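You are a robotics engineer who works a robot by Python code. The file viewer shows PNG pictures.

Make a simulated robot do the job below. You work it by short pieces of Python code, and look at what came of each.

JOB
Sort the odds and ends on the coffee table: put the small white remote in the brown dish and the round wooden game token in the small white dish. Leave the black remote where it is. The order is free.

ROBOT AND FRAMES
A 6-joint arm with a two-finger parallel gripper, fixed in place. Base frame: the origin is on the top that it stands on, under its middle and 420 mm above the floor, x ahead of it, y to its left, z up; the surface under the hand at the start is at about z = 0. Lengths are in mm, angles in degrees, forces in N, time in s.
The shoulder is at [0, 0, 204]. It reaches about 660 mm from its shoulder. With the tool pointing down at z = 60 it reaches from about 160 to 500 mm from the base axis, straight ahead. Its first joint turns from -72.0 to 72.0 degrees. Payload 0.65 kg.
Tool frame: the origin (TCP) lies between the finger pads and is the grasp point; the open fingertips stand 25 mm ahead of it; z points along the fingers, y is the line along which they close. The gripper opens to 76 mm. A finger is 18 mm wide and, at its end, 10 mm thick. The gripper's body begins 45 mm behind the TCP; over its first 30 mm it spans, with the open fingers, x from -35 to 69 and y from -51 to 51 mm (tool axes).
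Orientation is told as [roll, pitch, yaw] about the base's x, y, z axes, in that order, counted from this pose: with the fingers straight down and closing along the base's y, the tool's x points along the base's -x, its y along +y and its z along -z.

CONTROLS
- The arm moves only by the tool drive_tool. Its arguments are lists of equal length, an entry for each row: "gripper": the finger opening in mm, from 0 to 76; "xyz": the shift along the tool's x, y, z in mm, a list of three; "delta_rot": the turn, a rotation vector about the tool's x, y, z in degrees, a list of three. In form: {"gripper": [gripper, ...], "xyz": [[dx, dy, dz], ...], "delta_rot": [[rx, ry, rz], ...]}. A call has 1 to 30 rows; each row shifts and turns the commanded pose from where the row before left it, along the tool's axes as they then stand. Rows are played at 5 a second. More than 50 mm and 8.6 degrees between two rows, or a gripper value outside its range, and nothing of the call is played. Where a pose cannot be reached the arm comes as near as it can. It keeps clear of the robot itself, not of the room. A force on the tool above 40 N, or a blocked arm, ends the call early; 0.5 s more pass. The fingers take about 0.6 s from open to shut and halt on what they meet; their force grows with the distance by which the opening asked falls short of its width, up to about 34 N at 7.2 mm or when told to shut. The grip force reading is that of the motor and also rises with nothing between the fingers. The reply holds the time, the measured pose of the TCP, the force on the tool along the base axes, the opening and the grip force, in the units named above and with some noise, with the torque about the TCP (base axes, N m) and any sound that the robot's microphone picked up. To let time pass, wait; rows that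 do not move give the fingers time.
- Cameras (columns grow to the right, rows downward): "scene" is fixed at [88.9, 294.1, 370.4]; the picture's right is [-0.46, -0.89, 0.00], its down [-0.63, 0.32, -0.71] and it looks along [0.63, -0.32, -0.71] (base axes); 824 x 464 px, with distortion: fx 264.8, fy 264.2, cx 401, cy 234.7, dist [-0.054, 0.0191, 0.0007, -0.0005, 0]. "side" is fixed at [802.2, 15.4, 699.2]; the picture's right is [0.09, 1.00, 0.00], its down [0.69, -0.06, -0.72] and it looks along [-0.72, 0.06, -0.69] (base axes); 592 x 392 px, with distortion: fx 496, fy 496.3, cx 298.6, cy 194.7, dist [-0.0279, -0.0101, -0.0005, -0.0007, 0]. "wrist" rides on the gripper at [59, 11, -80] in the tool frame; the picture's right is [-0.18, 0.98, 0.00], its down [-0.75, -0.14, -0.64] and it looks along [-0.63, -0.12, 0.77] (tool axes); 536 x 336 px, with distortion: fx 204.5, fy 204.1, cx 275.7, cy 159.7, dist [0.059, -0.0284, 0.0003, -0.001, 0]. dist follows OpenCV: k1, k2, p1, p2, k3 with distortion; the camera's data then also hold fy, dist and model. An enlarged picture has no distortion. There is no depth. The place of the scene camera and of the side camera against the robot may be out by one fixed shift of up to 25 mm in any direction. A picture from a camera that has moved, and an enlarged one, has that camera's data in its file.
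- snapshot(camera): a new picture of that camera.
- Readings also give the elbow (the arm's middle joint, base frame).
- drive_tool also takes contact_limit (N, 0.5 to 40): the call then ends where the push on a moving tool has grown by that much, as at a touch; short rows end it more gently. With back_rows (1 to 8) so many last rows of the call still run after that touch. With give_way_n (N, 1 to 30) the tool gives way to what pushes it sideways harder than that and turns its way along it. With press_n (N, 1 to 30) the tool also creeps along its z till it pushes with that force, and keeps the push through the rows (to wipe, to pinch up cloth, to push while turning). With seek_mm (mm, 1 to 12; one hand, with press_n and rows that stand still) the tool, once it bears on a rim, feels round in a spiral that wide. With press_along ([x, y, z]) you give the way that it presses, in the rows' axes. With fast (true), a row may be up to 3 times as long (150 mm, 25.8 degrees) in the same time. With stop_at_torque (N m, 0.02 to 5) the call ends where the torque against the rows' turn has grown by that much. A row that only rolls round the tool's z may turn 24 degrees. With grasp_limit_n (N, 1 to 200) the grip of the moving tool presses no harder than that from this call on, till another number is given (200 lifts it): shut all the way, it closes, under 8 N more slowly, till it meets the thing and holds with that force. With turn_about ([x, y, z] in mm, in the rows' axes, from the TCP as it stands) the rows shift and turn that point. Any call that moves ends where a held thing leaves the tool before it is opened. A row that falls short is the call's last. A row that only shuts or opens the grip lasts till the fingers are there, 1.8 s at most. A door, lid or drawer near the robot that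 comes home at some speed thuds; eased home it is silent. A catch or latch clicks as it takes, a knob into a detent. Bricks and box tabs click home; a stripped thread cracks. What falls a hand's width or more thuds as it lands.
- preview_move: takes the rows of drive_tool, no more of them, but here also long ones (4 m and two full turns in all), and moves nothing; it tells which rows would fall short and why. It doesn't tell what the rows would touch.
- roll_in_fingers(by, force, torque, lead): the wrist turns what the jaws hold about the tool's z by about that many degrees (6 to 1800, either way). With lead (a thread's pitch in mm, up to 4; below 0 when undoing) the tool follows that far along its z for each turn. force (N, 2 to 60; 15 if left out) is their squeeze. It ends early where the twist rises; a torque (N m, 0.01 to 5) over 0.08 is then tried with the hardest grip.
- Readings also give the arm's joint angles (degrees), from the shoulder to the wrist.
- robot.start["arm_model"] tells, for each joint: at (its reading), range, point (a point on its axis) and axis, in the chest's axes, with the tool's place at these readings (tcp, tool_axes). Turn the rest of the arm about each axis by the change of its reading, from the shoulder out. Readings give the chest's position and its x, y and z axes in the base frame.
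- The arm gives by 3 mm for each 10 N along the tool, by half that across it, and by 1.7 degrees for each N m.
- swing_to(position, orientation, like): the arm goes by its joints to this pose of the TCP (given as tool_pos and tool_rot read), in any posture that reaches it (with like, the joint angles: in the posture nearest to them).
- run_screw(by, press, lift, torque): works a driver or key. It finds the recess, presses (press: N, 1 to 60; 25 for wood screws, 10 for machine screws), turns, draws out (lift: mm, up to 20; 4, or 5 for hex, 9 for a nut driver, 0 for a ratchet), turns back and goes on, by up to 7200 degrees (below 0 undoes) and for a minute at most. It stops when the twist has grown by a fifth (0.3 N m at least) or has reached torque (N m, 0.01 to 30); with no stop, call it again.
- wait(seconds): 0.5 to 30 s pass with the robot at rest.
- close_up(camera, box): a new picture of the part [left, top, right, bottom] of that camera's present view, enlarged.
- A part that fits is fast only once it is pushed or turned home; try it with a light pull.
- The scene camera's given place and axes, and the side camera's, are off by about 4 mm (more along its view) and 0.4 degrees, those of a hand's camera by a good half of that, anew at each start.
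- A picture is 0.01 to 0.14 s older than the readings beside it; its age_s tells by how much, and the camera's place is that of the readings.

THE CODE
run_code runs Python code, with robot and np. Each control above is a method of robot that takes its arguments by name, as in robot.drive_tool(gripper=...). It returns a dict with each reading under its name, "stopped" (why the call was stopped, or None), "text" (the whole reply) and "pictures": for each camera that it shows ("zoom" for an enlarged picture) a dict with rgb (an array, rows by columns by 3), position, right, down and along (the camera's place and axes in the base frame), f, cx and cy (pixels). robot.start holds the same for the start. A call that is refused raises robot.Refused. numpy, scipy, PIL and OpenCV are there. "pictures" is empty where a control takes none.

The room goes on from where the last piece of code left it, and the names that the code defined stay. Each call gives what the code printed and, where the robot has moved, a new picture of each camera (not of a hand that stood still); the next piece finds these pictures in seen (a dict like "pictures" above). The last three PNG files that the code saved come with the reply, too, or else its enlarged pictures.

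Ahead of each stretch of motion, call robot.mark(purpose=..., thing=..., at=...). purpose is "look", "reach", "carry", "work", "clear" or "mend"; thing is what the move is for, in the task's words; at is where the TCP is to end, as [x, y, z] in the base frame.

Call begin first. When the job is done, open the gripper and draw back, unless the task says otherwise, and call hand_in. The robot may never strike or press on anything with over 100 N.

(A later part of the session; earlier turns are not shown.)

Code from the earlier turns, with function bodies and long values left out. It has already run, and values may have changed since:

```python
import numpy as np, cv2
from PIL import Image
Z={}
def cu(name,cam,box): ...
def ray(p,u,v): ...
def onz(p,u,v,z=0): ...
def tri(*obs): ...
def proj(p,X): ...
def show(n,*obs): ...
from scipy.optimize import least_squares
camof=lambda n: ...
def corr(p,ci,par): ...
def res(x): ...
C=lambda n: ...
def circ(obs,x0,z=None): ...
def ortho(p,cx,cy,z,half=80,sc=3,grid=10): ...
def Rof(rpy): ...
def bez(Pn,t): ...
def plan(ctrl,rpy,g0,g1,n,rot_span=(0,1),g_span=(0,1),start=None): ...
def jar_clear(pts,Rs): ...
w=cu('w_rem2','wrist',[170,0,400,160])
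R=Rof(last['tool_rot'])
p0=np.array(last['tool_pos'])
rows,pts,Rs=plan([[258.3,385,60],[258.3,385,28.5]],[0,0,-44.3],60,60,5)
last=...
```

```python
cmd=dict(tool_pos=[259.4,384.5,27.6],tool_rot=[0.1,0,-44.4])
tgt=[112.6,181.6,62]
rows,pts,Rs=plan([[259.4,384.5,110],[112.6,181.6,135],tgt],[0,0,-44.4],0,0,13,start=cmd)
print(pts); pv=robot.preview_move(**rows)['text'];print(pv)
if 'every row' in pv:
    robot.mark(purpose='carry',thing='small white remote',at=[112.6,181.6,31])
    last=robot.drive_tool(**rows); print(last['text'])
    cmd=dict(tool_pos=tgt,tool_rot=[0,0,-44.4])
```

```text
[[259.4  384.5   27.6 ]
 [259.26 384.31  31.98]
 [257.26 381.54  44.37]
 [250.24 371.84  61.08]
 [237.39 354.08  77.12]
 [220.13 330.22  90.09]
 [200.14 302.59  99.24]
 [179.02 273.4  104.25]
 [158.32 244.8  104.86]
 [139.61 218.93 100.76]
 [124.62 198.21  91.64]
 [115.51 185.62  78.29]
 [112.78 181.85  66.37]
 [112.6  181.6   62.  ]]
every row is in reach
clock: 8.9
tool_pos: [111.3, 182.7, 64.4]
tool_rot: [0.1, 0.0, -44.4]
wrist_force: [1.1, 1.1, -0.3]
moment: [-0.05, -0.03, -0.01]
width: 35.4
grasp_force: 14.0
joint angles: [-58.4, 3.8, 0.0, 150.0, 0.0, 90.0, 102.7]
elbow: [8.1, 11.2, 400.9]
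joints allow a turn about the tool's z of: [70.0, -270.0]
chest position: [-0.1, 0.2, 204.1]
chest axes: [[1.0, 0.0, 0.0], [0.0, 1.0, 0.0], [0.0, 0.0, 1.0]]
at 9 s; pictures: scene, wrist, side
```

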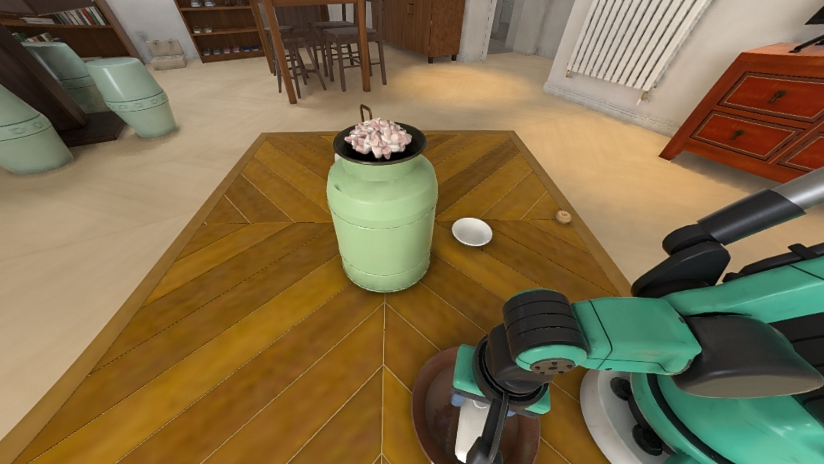

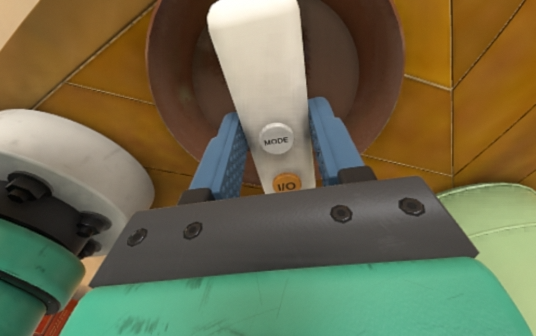

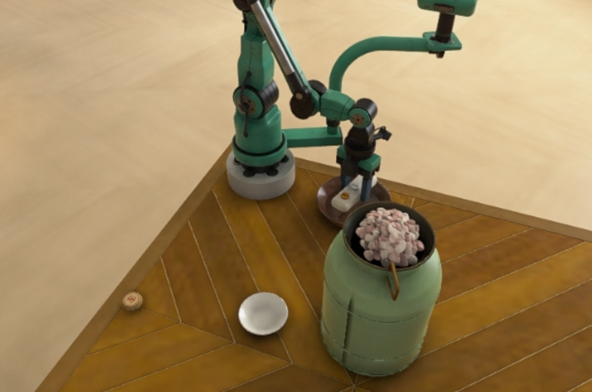

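```python
r=robot.snapshot(camera='wrist');print(r['text'])
w=r['pictures']['wrist']
def overlay(p,circles,sc=2,polys=()):
    im=cv2.resize(p['rgb'],None,fx=sc,fy=sc,interpolation=cv2.INTER_CUBIC)
    a=np.linspace(0,2*np.pi,80)
    L=[np.stack([x+r*np.cos(a),y+r*np.sin(a),z+0*a],1) for x,y,z,r in circles]+list(polys)
    for X in L:
        cv2.polylines(im,[((proj(p,X)+.5)*sc-.5).round().astype(np.int32)],True,(0,255,0),1)
    return Image.fromarray(im)
overlay(w,[(112,182.3,24,74),(112,182.3,3,57)]).save('a.png')
cu('si_h','side',[300,150,420,235]);overlay(C('si_h'),[(112,182.3,24,74)],1).save('b.png')
```

```text
taken
at 9 s; pictures: a.png, b.png
```

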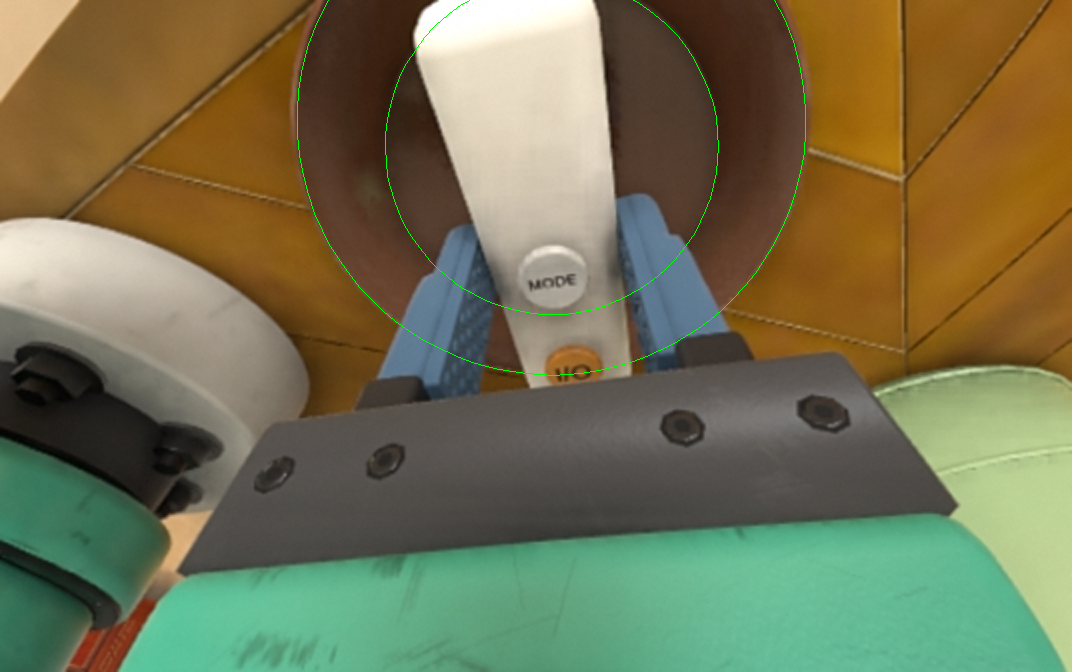

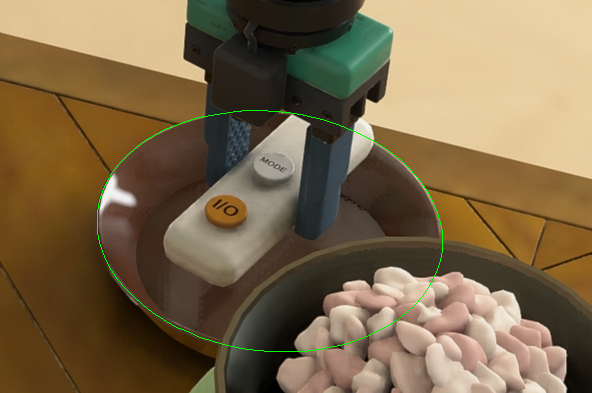

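```python
dz=[4,5,5,5,4,3,2,2,1.5,1.5,1,1]
last=robot.drive_tool(gripper=[0]*len(dz),xyz=[[0,0,d] for d in dz],delta_rot=[[0,0,0]]*len(dz),contact_limit=3); print(last['text'])
```

```text
clock: 10.8
tool_pos: [111.9, 182.2, 39.7]
tool_rot: [0.1, 0.0, -44.4]
wrist_force: [0.2, 0.2, -1.7]
moment: [0.03, 0.01, -0.03]
width: 35.4
grasp_force: 13.7
joint angles: [-58.3, 15.7, 0.0, 162.7, 0.0, 90.0, 102.7]
elbow: [30.0, 44.0, 395.9]
joints allow a turn about the tool's z of: [70.0, -270.0]
chest position: [-0.1, 0.2, 204.1]
chest axes: [[1.0, 0.0, 0.0], [0.0, 1.0, 0.0], [0.0, 0.0, 1.0]]
stopped in row 7: the force on the tool changed by as much as was asked; the commanded pose now lies on the row's line, as far along as the tool got
at 11 s; pictures: scene, wrist, side
```

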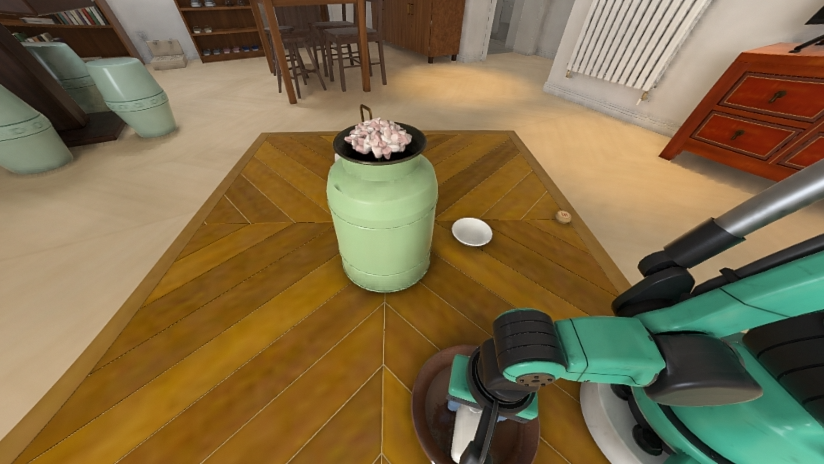

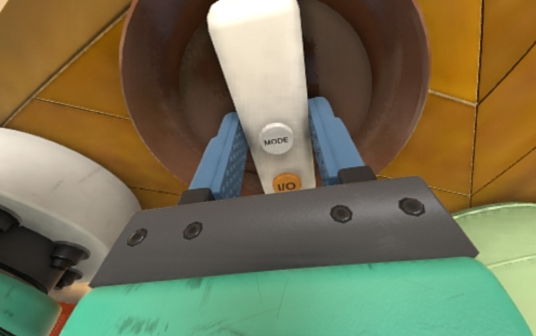

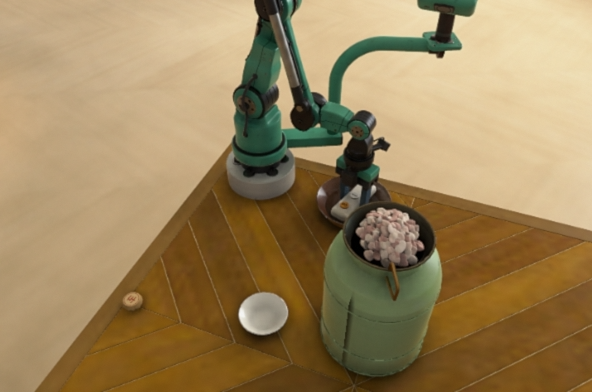

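```python
last=robot.wait(seconds=0.6);print(last['text'])
cu('si_h','side',[305,165,400,232]);overlay(C('si_h'),[(112,182.3,24,74),(112,182.3,3,57)],1).save('b.png')
cu('sc_h','scene',[390,335,570,463]);overlay(C('sc_h'),[(112,182.3,24,74),(112,182.3,3,57)],1).save('c.png')
w=robot.snapshot(camera='wrist')['pictures']['wrist']
overlay(w,[(112,182.3,24,74),(112,182.3,3,57)]).save('a.png')
dz=[2]*6
print(robot.preview_move(gripper=[0]*len(dz),xyz=[[0,0,d] for d in dz],delta_rot=[[0,0,0]]*len(dz))['text'])
```

```text
clock: 11.4
tool_pos: [111.8, 182.2, 39.8]
tool_rot: [0.1, 0.0, -44.4]
wrist_force: [-0.1, 0.3, -2.1]
mean force: [-0.19, 0.28, -1.15]
moment: [0.0, -0.01, -0.01]
width: 35.4
grasp_force: 13.9
joint angles: [-58.3, 15.7, 0.0, 162.6, 0.0, 90.0, 102.7]
elbow: [30.0, 44.0, 395.9]
chest position: [-0.1, 0.2, 204.1]
chest axes: [[1.0, 0.0, 0.0], [0.0, 1.0, 0.0], [0.0, 0.0, 1.0]]
would fall short: row 6 (row 6: joint 3 at its end (1 is at the shoulder); short by 4.0 mm and 0.0 degrees; no clear posture reaches the last pose from here; it does with the tool turned by [-11.0, 10.0, 0.0] degrees about the base axes)
at 11 s; pictures: scene, wrist, side, b.png, c.png, a.png
```

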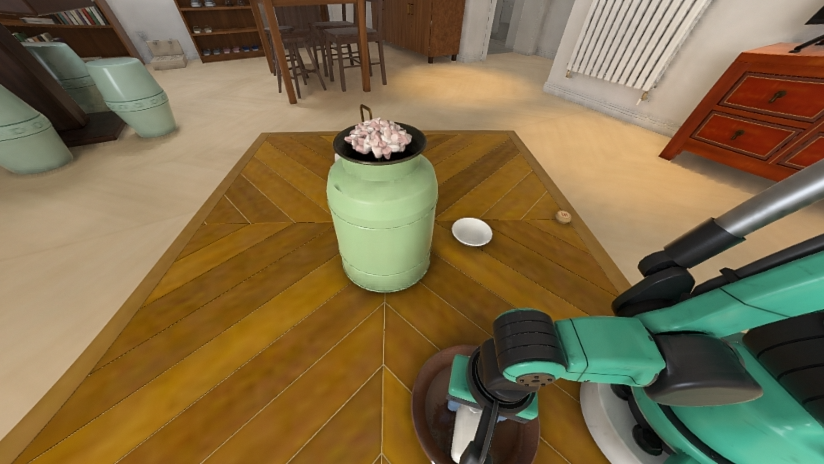

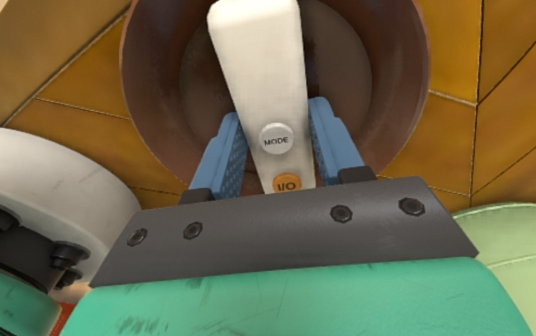

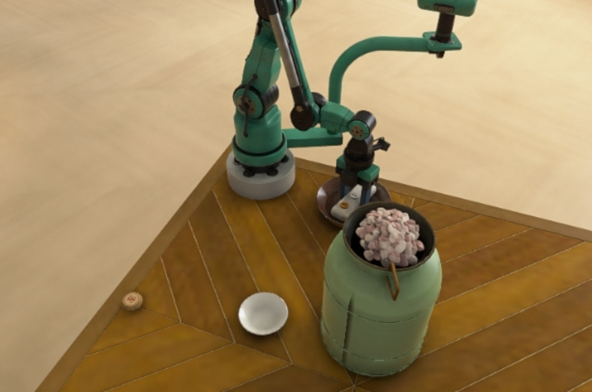

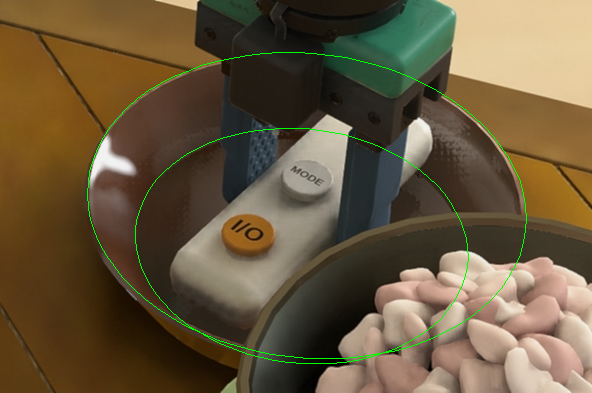

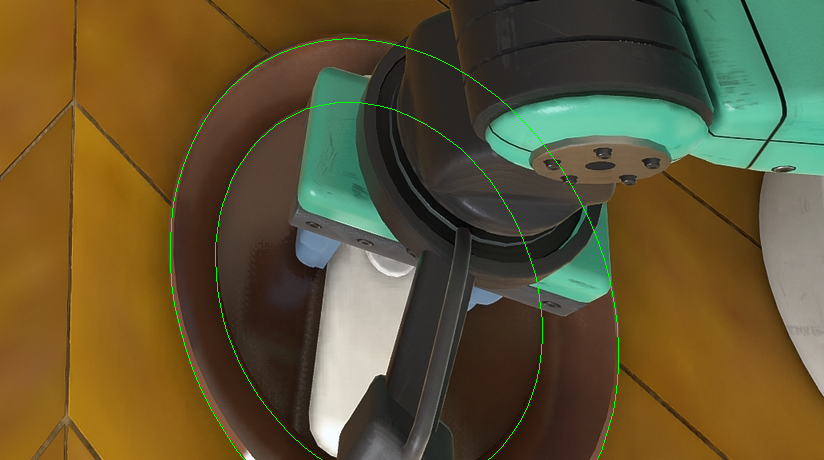

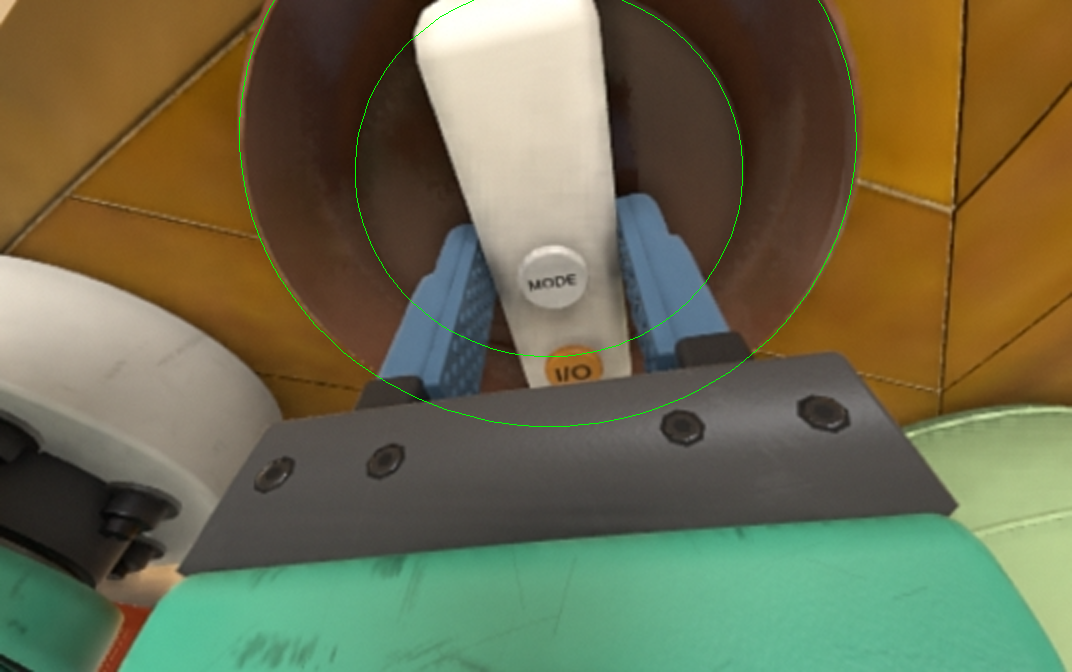

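```python
import glob,os
print(sorted(os.listdir('.')))
n1=robot.close_up(camera='scene',box=[380,330,600,463])['pictures']['zoom']
n2=robot.close_up(camera='side',box=[290,130,440,230])['pictures']['zoom']
def ana(a,b):
    ga=cv2.cvtColor(a,cv2.COLOR_RGB2LAB)[...,2].astype(float);gb=cv2.cvtColor(b,cv2.COLOR_RGB2LAB)[...,2].astype(float)
    return np.clip(128+(ga-gb)*5,0,255).astype(np.uint8)
Image.fromarray(ana(Z['sc_dish']['rgb'],n1['rgb'])).save('a.png')
Image.fromarray(ana(Z['si_dish']['rgb'],n2['rgb'])).save('b.png')
z=robot.close_up(camera='side',box=[315,185,370,222])['pictures']['zoom']
Image.fromarray((255*(z['rgb']/255)**.65).astype(np.uint8)).save('c.png')
```

```text
['.link', '.mark', '.new', '.shown', 'a.png', 'b.png', 'c.png', 'now.json', 'o1.png', 'o2.png', 'pics', 'printed.txt', 'start_scene.jpg', 'start_side.jpg', 'start_wrist.jpg']
at 11 s; pictures: a.png, b.png, c.png
```

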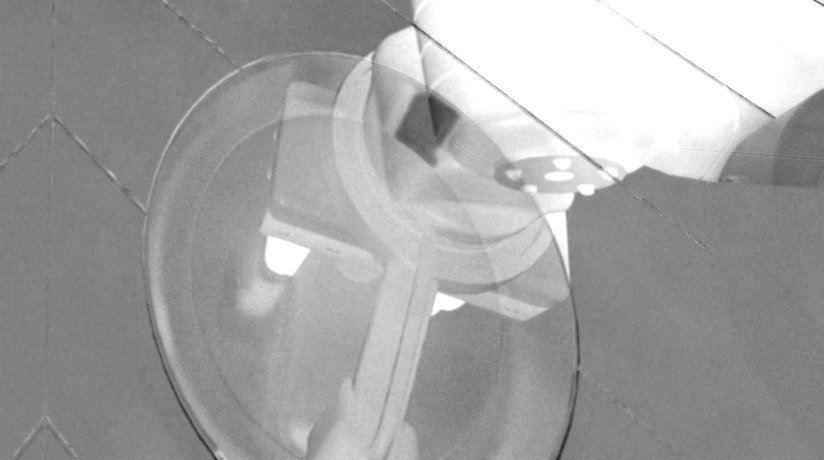

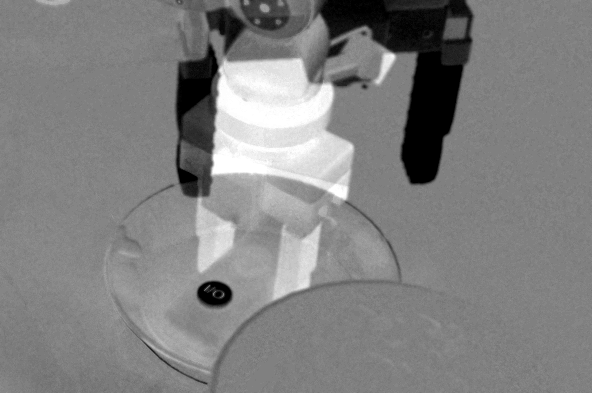

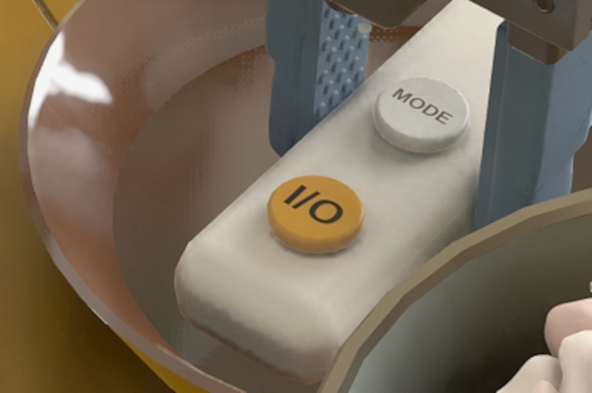

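```python
Z['si_z']=z
print('MODE',onz(C('si_z'),422,108,35.5),'IO',onz(C('si_z'),314,208,35.4))
Z['sc_n1']=n1;Z['si_n2']=n2
def rimfit(n,c,zz,angs):
    p=C(n);lab=cv2.GaussianBlur(cv2.cvtColor(p['rgb'],cv2.COLOR_RGB2LAB)[...,2].astype(np.float32),(0,0),1);out=[]
    rr=np.arange(69,79,.1)
    for a in np.radians(angs):
        X=np.stack([c[0]+rr*np.cos(a),c[1]+rr*np.sin(a),zz+0*rr],1);uv=proj(p,X).astype(np.float32)
        if uv.min()<0 or uv[:,1].max()>lab.shape[0]-1: continue
        v=cv2.remap(lab,uv[None,:,0],uv[None,:,1],cv2.INTER_LINEAR)[0];g=np.convolve(np.gradient(v),np.ones(7)/7,'same')
        if v[-10:].mean()-v[:10].mean()>12 and v[-10:].mean()>155 and 132<v[:10].mean()<150: out.append(X[g.argmax(),:2])
    out=np.array(out);s=least_squares(lambda x:np.linalg.norm(out-x[:2],axis=1)-x[2],[*c,74],loss='soft_l1',f_scale=.3)
    return s.x,len(out)
for n in('sc_dish','sc_n1'): print(n,rimfit(n,(112,182),24,np.arange(0,360,3)))
Z['w_now']=w;print(rimfit('w_now',(112,182),24,np.arange(0,360,3)),onz(C('w_now'),276.3,139,35.5),onz(C('w_now'),286.5,186,35.5))
def box(c,yaw,L,W,z):
    a=np.radians(yaw);u=np.array([np.cos(a),np.sin(a),0]);v=np.array([-np.sin(a),np.cos(a),0])
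    return np.array([np.r_[c,z]+i*L/2*u+j*W/2*v for i,j in((1,1),(1,-1),(-1,-1),(-1,1))])
for n,f in(('sc_rem','a'),('si_rem','b')):
    overlay(C(n),[],1,[box((258.5,384.8),-44.2,114,36,zz) for zz in(0,18)]).save(f+'.png')
```

```text
MODE [113.98 181.44  35.5 ] IO [138.18 157.54  35.4 ]
sc_dish (array([112.3 , 181.93,  74.66]), 53)
sc_n1 (array([113.15, 181.44,  74.71]), 53)
(array([113.72, 183.6 ,  73.77]), 49) [113.55 184.76  35.5 ] [138.12 160.49  35.5 ]
at 11 s; pictures: a.png, b.png
```

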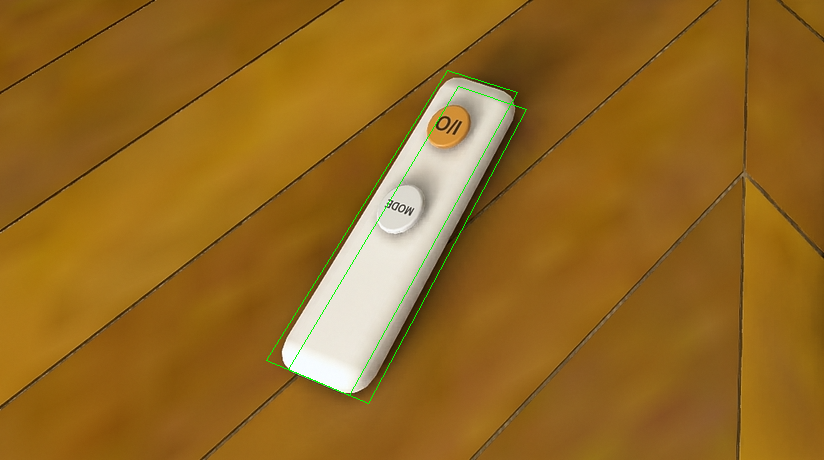

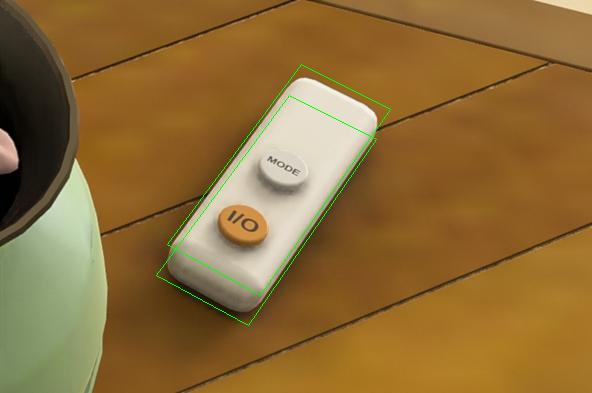

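```python
cmd=dict(tool_pos=[112.2,181.9,39.5],tool_rot=[0,0,-44.4])
tgt=[308.5,-224.4,75]
rows,pts,Rs=plan([[112.2,181.9,130],[112.2,181.9,160],[275,70,130],[308.5,-224.4,160],tgt],[0,0,-10],54,54,18,rot_span=(.22,.85),start=cmd)
print(np.c_[pts,np.hypot(pts[:,0],pts[:,1]),jar_clear(pts,Rs)],np.linalg.norm(rows['xyz'],axis=1).max())
if np.linalg.norm(rows['xyz'],axis=1).max()>48:
    rows,pts,Rs=plan([[112.2,181.9,130],[112.2,181.9,160],[275,70,130],[308.5,-224.4,160],tgt],[0,0,-10],54,54,20,rot_span=(.22,.85),start=cmd)
print(robot.preview_move(**rows)['text'])
robot.mark(purpose='clear',thing='small white remote',at=[112,182,40])
last=robot.drive_tool(gripper=[54],xyz=[[0,0,0]],delta_rot=[[0,0,0]]); print(last['text'])
z2=cu('si_z2','side',[315,185,370,222])
```

```text
[[ 112.2   181.9    39.5   213.72  128.  ]
 [ 112.2   181.9    43.64  213.72  128.  ]
 [ 112.29  181.84   55.93  213.71  128.  ]
 [ 113.3   181.06   75.94  213.58  126.  ]
 [ 119.39  175.76  101.75  212.47  120.  ]
 [ 137.06  157.66  123.01  208.9   101.  ]
 [ 160.77  128.83  133.53  206.02   79.  ]
 [ 185.38   93.88  138.24  207.8    62.  ]
 [ 209.23   54.75  139.91  216.27   59.  ]
 [ 231.37   12.96  139.66  231.73   70.  ]
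 [ 251.13  -29.97  137.94  252.92   92.  ]
 [ 268.09  -72.46  134.85  277.71  122.  ]
 [ 281.99 -112.92  130.27  303.76  154.  ]
 [ 292.79 -149.74  123.92  328.86  186.  ]
 [ 300.56 -181.24  115.37  350.98  214.  ]
 [ 305.51 -205.46  104.11  368.17  237.  ]
 [ 307.88 -219.82   90.52  378.31  250.  ]
 [ 308.47 -224.11   79.12  381.28  254.  ]
 [ 308.5  -224.4    75.    381.48  255.  ]] 47.29500703034095
every row is in reach
clock: 12.2
tool_pos: [111.9, 182.2, 39.6]
tool_rot: [0.0, 0.2, -44.4]
wrist_force: [-0.4, 0.4, -0.4]
mean force: [-0.09, 0.05, -0.74]
moment: [-0.01, 0.01, -0.02]
width: 54.6
grasp_force: 0.1
joint angles: [-58.0, 15.8, 0.0, 162.7, 0.3, 90.0, 102.4]
elbow: [27.8, 46.6, 396.7]
joints allow a turn about the tool's z of: [70.0, -270.0]
chest position: [-0.1, 0.2, 204.1]
chest axes: [[1.0, 0.0, 0.0], [0.0, 1.0, 0.0], [0.0, 0.0, 1.0]]
at 12 s; pictures: scene, wrist, side, 047_zoom.png
```

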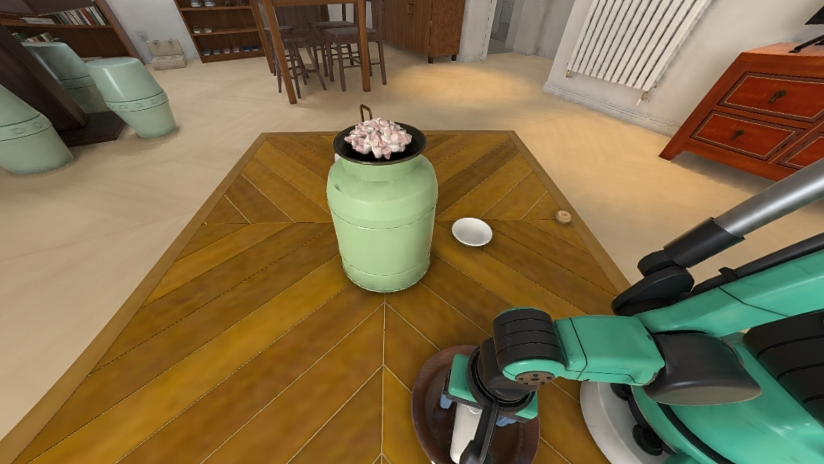

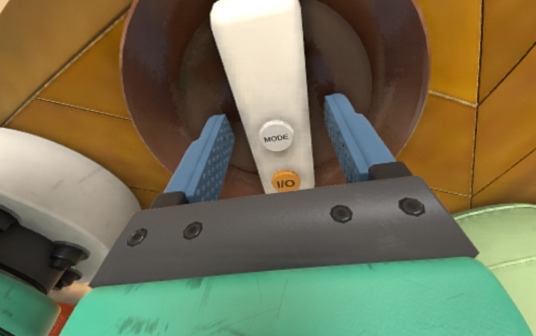

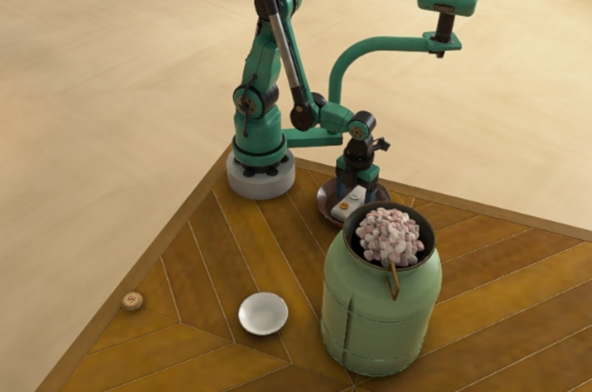

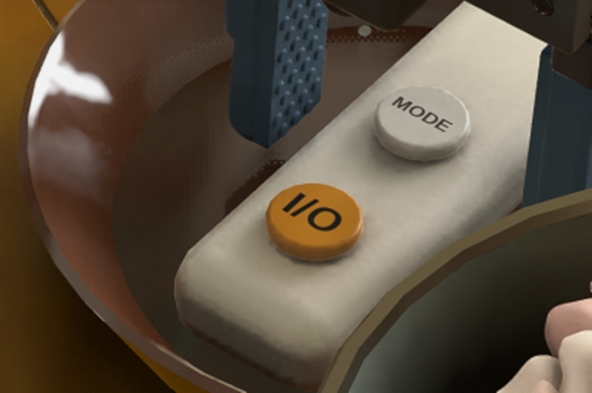

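```python
robot.mark(purpose='reach',thing='round wooden game token',at=[308.5,-224.4,29])
last=robot.drive_tool(**rows); print(last['text'])
cmd=dict(tool_pos=tgt,tool_rot=[0,0,-10])
w=cu('w_tok2','wrist',[180,20,380,150])
overlay(C('w_tok2'),[(308.5,-224.4,14.6,13.5),(308.5,-224.4,7.3,16.5)],2).save('a.png')
R=Rof(last['tool_rot']);p0=np.array(last['tool_pos'])
for y in(-last['width']/2,last['width']/2): print([proj(C('w_tok2'),p0+R@[x,y,25]) for x in(-9,9)])
Image.fromarray(cu('si_tok2','side',[70,200,200,320])['rgb']).save('b.png')
Image.fromarray(cu('sc_d2','scene',[380,330,600,463])['rgb']).save('c.png')
```

```text
clock: 16.2
tool_pos: [309.3, -222.6, 73.6]
tool_rot: [0.0, 0.2, -10.0]
wrist_force: [0.3, -0.2, 0.4]
moment: [0.02, 0.03, 0.0]
width: 54.6
grasp_force: 0.1
joint angles: [35.8, 38.2, 0.0, 127.6, -0.1, 90.1, -25.7]
elbow: [99.6, -72.4, 362.3]
joints allow a turn about the tool's z of: [190.0, -140.0]
chest position: [-0.1, 0.2, 204.1]
chest axes: [[1.0, 0.0, 0.0], [0.0, 1.0, 0.0], [0.0, 0.0, 1.0]]
[array([150.23, 305.3 ]), array([123.97, 236.68])]
[array([385.59, 267.73]), array([382.85, 190.99])]
at 16 s; pictures: scene, wrist, side, a.png, b.png, c.png
```

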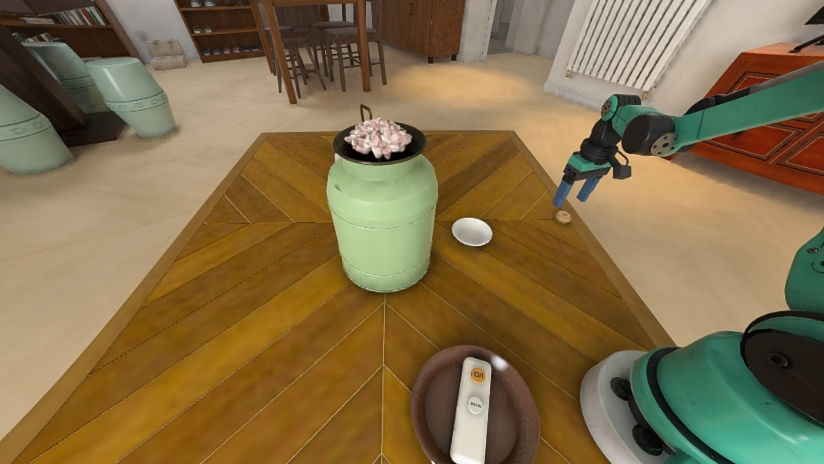

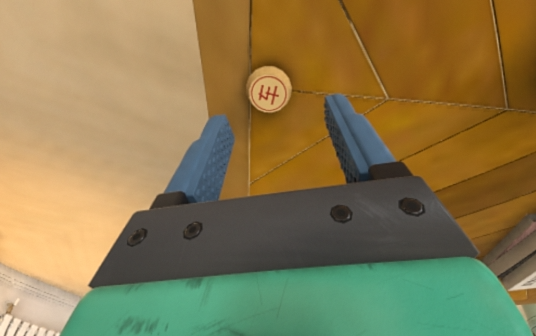

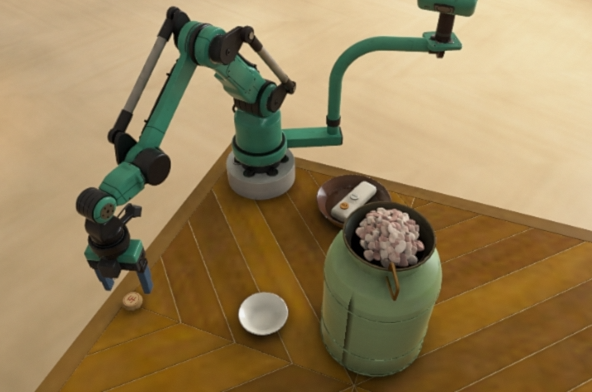

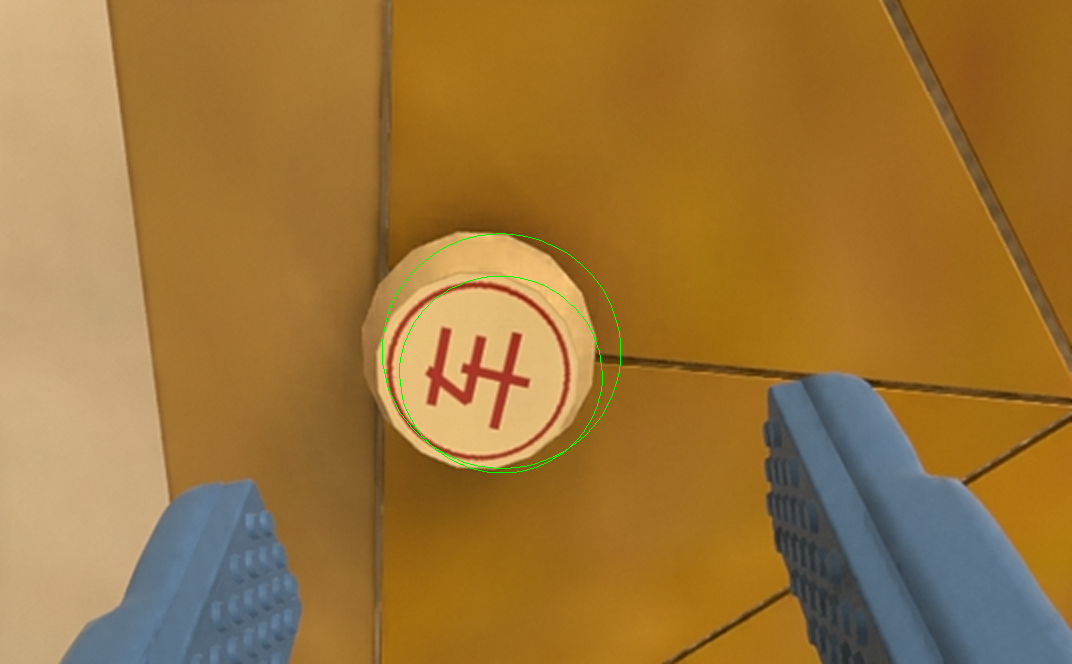

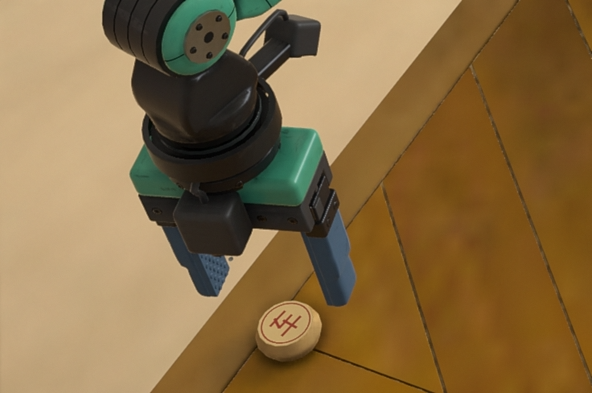

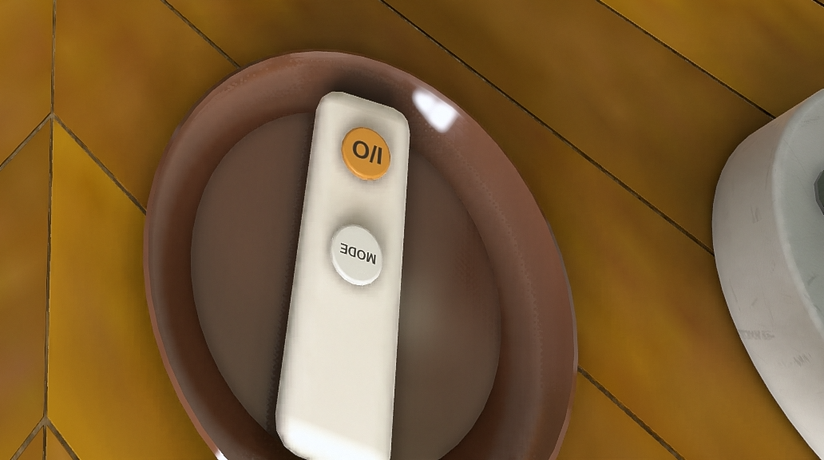

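```python
print(onz(C('w_tok2'),239,185,14.6),Z['w_tok2']['position'])
rows,pts,Rs=plan([[307.7,-226.5,55],[307.7,-226.5,28.8]],[0,0.2,-10],54,54,5)
last=robot.drive_tool(**rows); print(last['text'])
if last['stopped'] is None and np.linalg.norm(np.array(last['tool_pos'])[:2]-[307.7,-226.5])<3 and last['tool_pos'][2]<30:
    last=robot.drive_tool(gripper=[0],xyz=[[0,0,0]],delta_rot=[[0,0,0]],grasp_limit_n=12); print(last['text'])
cu('w_tok3','wrist',[200,60,360,170]);cu('si_tok3','side',[95,265,170,320]);
```

```text
[ 306.25 -226.66   14.6 ] [ 253.7 -202.1  152.1]
clock: 17.5
tool_pos: [306.1, -228.2, 29.2]
tool_rot: [0.0, 0.2, -10.1]
wrist_force: [-0.4, -0.2, -0.1]
moment: [0.03, 0.02, -0.02]
width: 54.6
grasp_force: 0.1
joint angles: [36.5, 46.9, 0.0, 136.9, -0.1, 90.1, -26.4]
elbow: [115.6, -87.7, 340.7]
joints allow a turn about the tool's z of: [190.0, -140.0]
chest position: [-0.1, 0.2, 204.1]
chest axes: [[1.0, 0.0, 0.0], [0.0, 1.0, 0.0], [0.0, 0.0, 1.0]]
clock: 19.8
tool_pos: [306.1, -228.2, 29.1]
tool_rot: [-0.1, 0.2, -10.1]
wrist_force: [-0.2, 0.5, 0.5]
mean force: [0.09, 0.01, 0.07]
moment: [0.02, 0.01, 0.0]
width: 31.9
grasp_force: 9.3
joint angles: [36.5, 46.9, 0.0, 136.9, -0.1, 90.1, -26.4]
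elbow: [115.6, -87.7, 340.7]
joints allow a turn about the tool's z of: [190.0, -140.0]
chest position: [-0.1, 0.2, 204.1]
chest axes: [[1.0, 0.0, 0.0], [0.0, 1.0, 0.0], [0.0, 0.0, 1.0]]
at 20 s; pictures: scene, wrist, side, 056_zoom.png, 057_zoom.png
```

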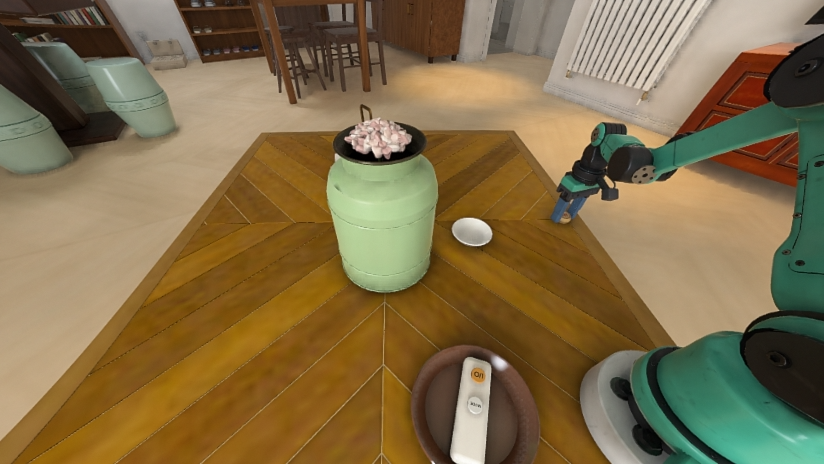

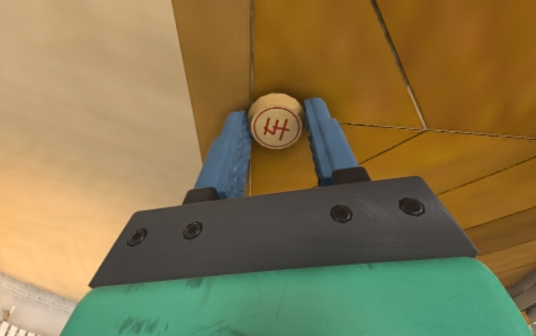

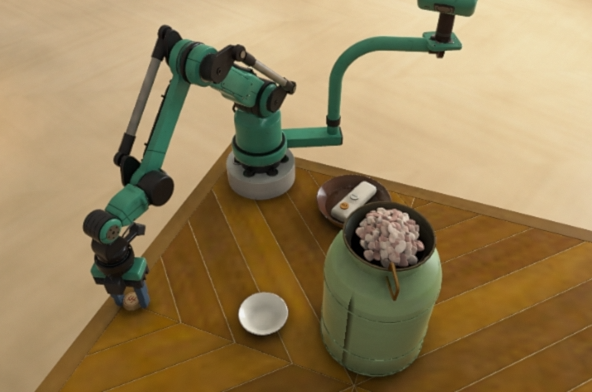

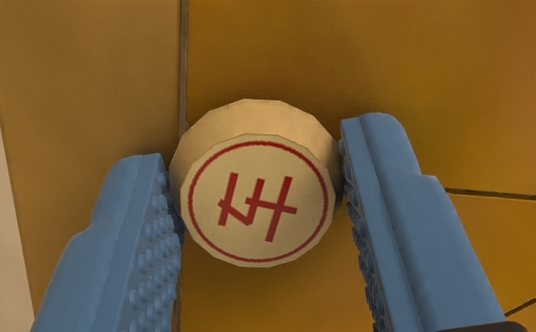

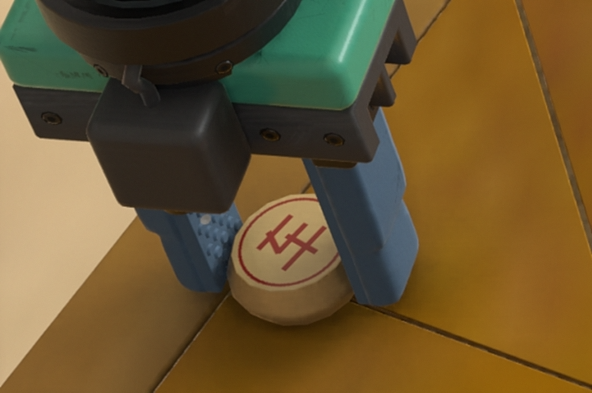

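```python
cmd=dict(tool_pos=[306.3,-228.2,29.6],tool_rot=[0,0.2,-10.1])
tgt=[355.8,-7.5,62]
rows,pts,Rs=plan([[306.3,-228.2,110],[355.8,-7.5,130],tgt],[0,0.1,-10.1],0,0,13,start=cmd)
print(np.c_[pts,jar_clear(pts,Rs)]); pv=robot.preview_move(**rows)['text'];print(pv)
if 'every row' in pv and jar_clear(pts,Rs).min()>20:
    robot.mark(purpose='carry',thing='round wooden game token',at=[355.8,-7.5,36])
    last=robot.drive_tool(**rows); print(last['text'])
    cmd=dict(tool_pos=tgt,tool_rot=[0,0.1,-10.1])
    cu('w_d','wrist',[180,30,380,170]);overlay(C('w_d'),[(356.4,-6.3,19.6,39.5)],2).save('a.png')
    cu('si_d','side',[215,255,325,345]);overlay(C('si_d'),[(356.4,-6.3,19.6,39.5),(356.4,-6.3,last['tool_pos'][2]-14.5,13.5)],1).save('b.png')
    cu('sc_d','scene',[420,165,540,255]);overlay(C('sc_d'),[(356.4,-6.3,19.6,39.5),(356.4,-6.3,last['tool_pos'][2]-14.5,13.5)],1).save('c.png')
```

```text
[[ 306.3  -228.2    29.6   259.  ]
 [ 306.34 -228.01   33.61  259.  ]
 [ 306.95 -225.31   45.06  256.  ]
 [ 309.17 -215.41   60.92  246.  ]
 [ 313.41 -196.48   76.48  226.  ]
 [ 319.25 -170.47   89.04  200.  ]
 [ 326.06 -140.09   97.78  169.  ]
 [ 333.28 -107.91  102.43  136.  ]
 [ 340.36  -76.36  102.77  103.  ]
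 [ 346.74  -47.89   98.58   74.  ]
 [ 351.82  -25.24   89.66   51.  ]
 [ 354.85  -11.73   77.01   37.  ]
 [ 355.74   -7.77   66.01   33.  ]
 [ 355.8    -7.5    62.     33.  ]]
every row is in reach
clock: 21.9
tool_pos: [335.5, -104.9, 102.4]
tool_rot: [-0.1, -0.1, -10.0]
wrist_force: [0.2, -0.5, 0.4]
moment: [0.01, -0.02, -0.03]
width: 20.6
grasp_force: 0.1
joint angles: [17.3, 26.2, 0.0, 125.6, -0.1, 90.0, -7.2]
elbow: [84.5, -29.6, 382.2]
joints allow a turn about the tool's z of: [180.0, -160.0]
chest position: [-0.1, 0.2, 204.1]
chest axes: [[1.0, 0.0, 0.0], [0.0, 1.0, 0.0], [0.0, 0.0, 1.0]]
stopped in row 8: the held thing left the tool; the commanded pose is now the measured one
at 23 s; pictures: scene, wrist, side, a.png, b.png, c.png
```

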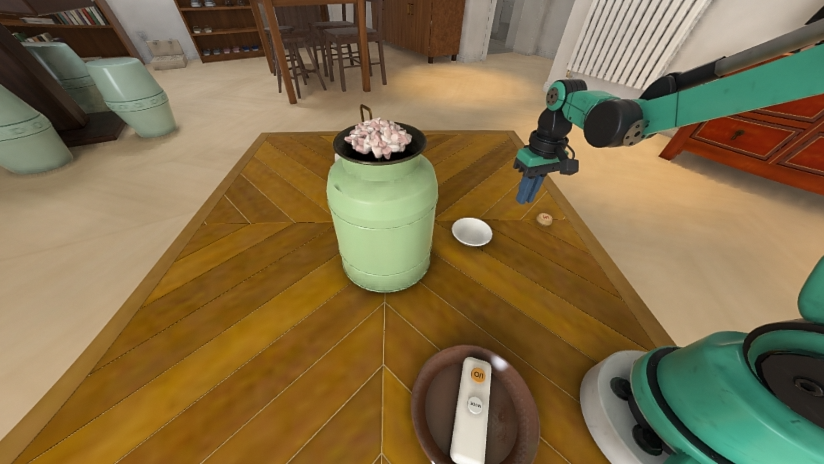

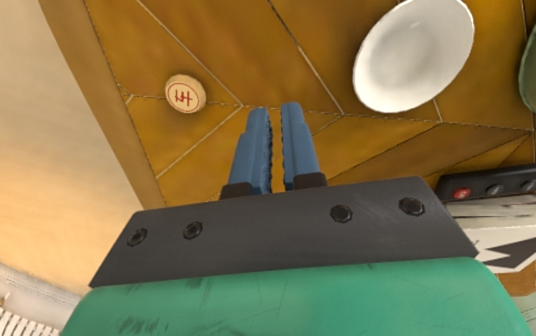

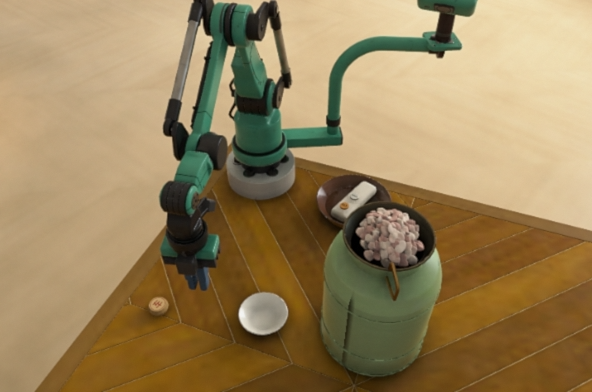

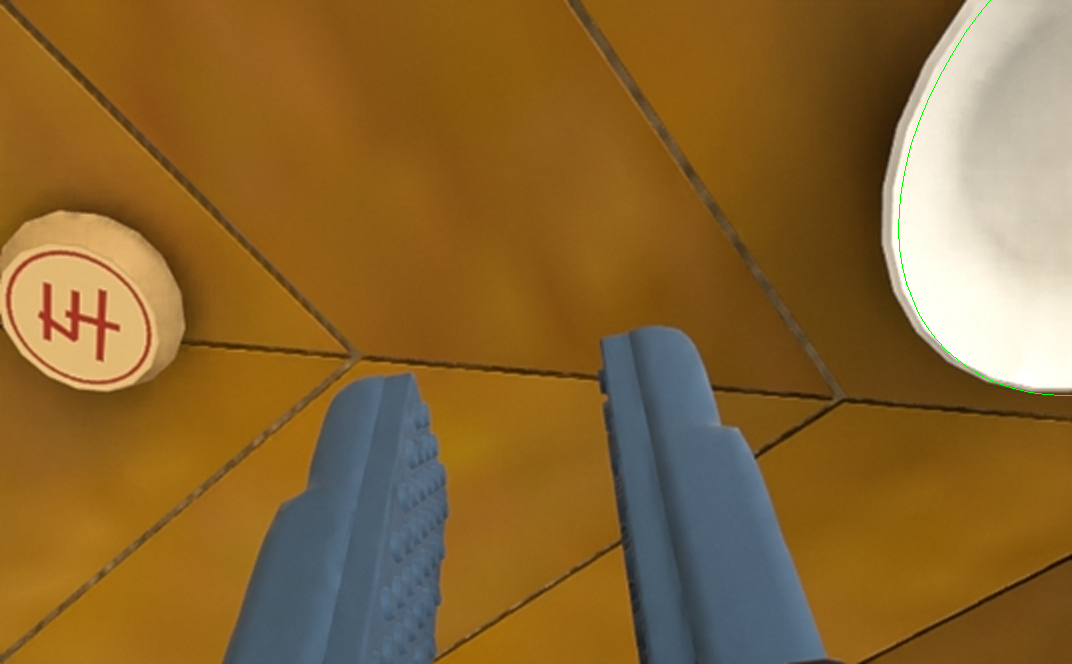

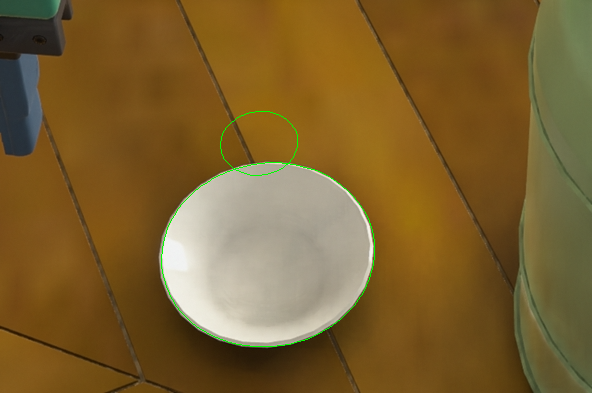

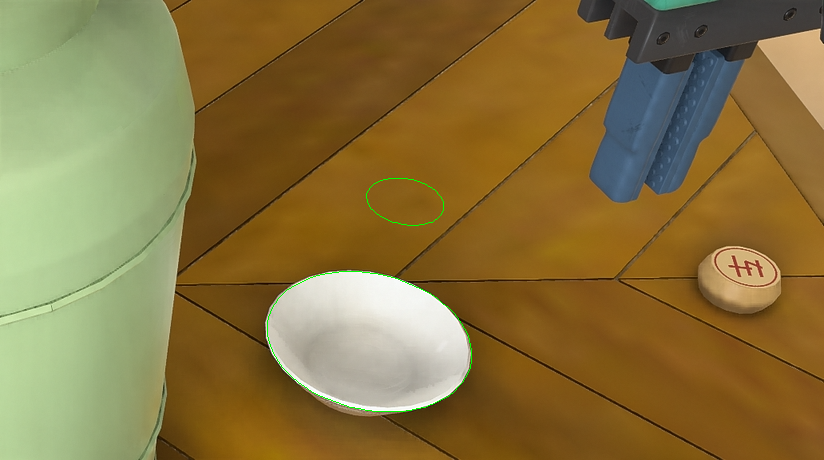

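```python
R=Rof([-0.1,0.2,-10.1]);p0=np.array([306.1,-228.2,29.1])
tips=[np.array([p0+R@[x,s*y,25] for x,y in((-9,16),(9,16),(9,26),(-9,26))]) for s in(1,-1)]
Xt,e=tri((C('si_tok3'),291,240),(C('w_tok3'),258,200));print('token in grip',Xt,e)
overlay(C('si_tok3'),[(Xt[0],Xt[1],Xt[2],13.5),(Xt[0],Xt[1],Xt[2]/2,16.5)],2,tips).save('a.png')
Image.fromarray(cu('w_tok4','wrist',[140,60,240,125])['rgb']).save('b.png')
Image.fromarray(cu('si_tok4','side',[125,270,215,330])['rgb']).save('c.png')
```

```text
token in grip [ 307.6  -225.87   13.54] [0.9302455224194491, 0.9302455224195089]
at 23 s; pictures: a.png, b.png, c.png
```

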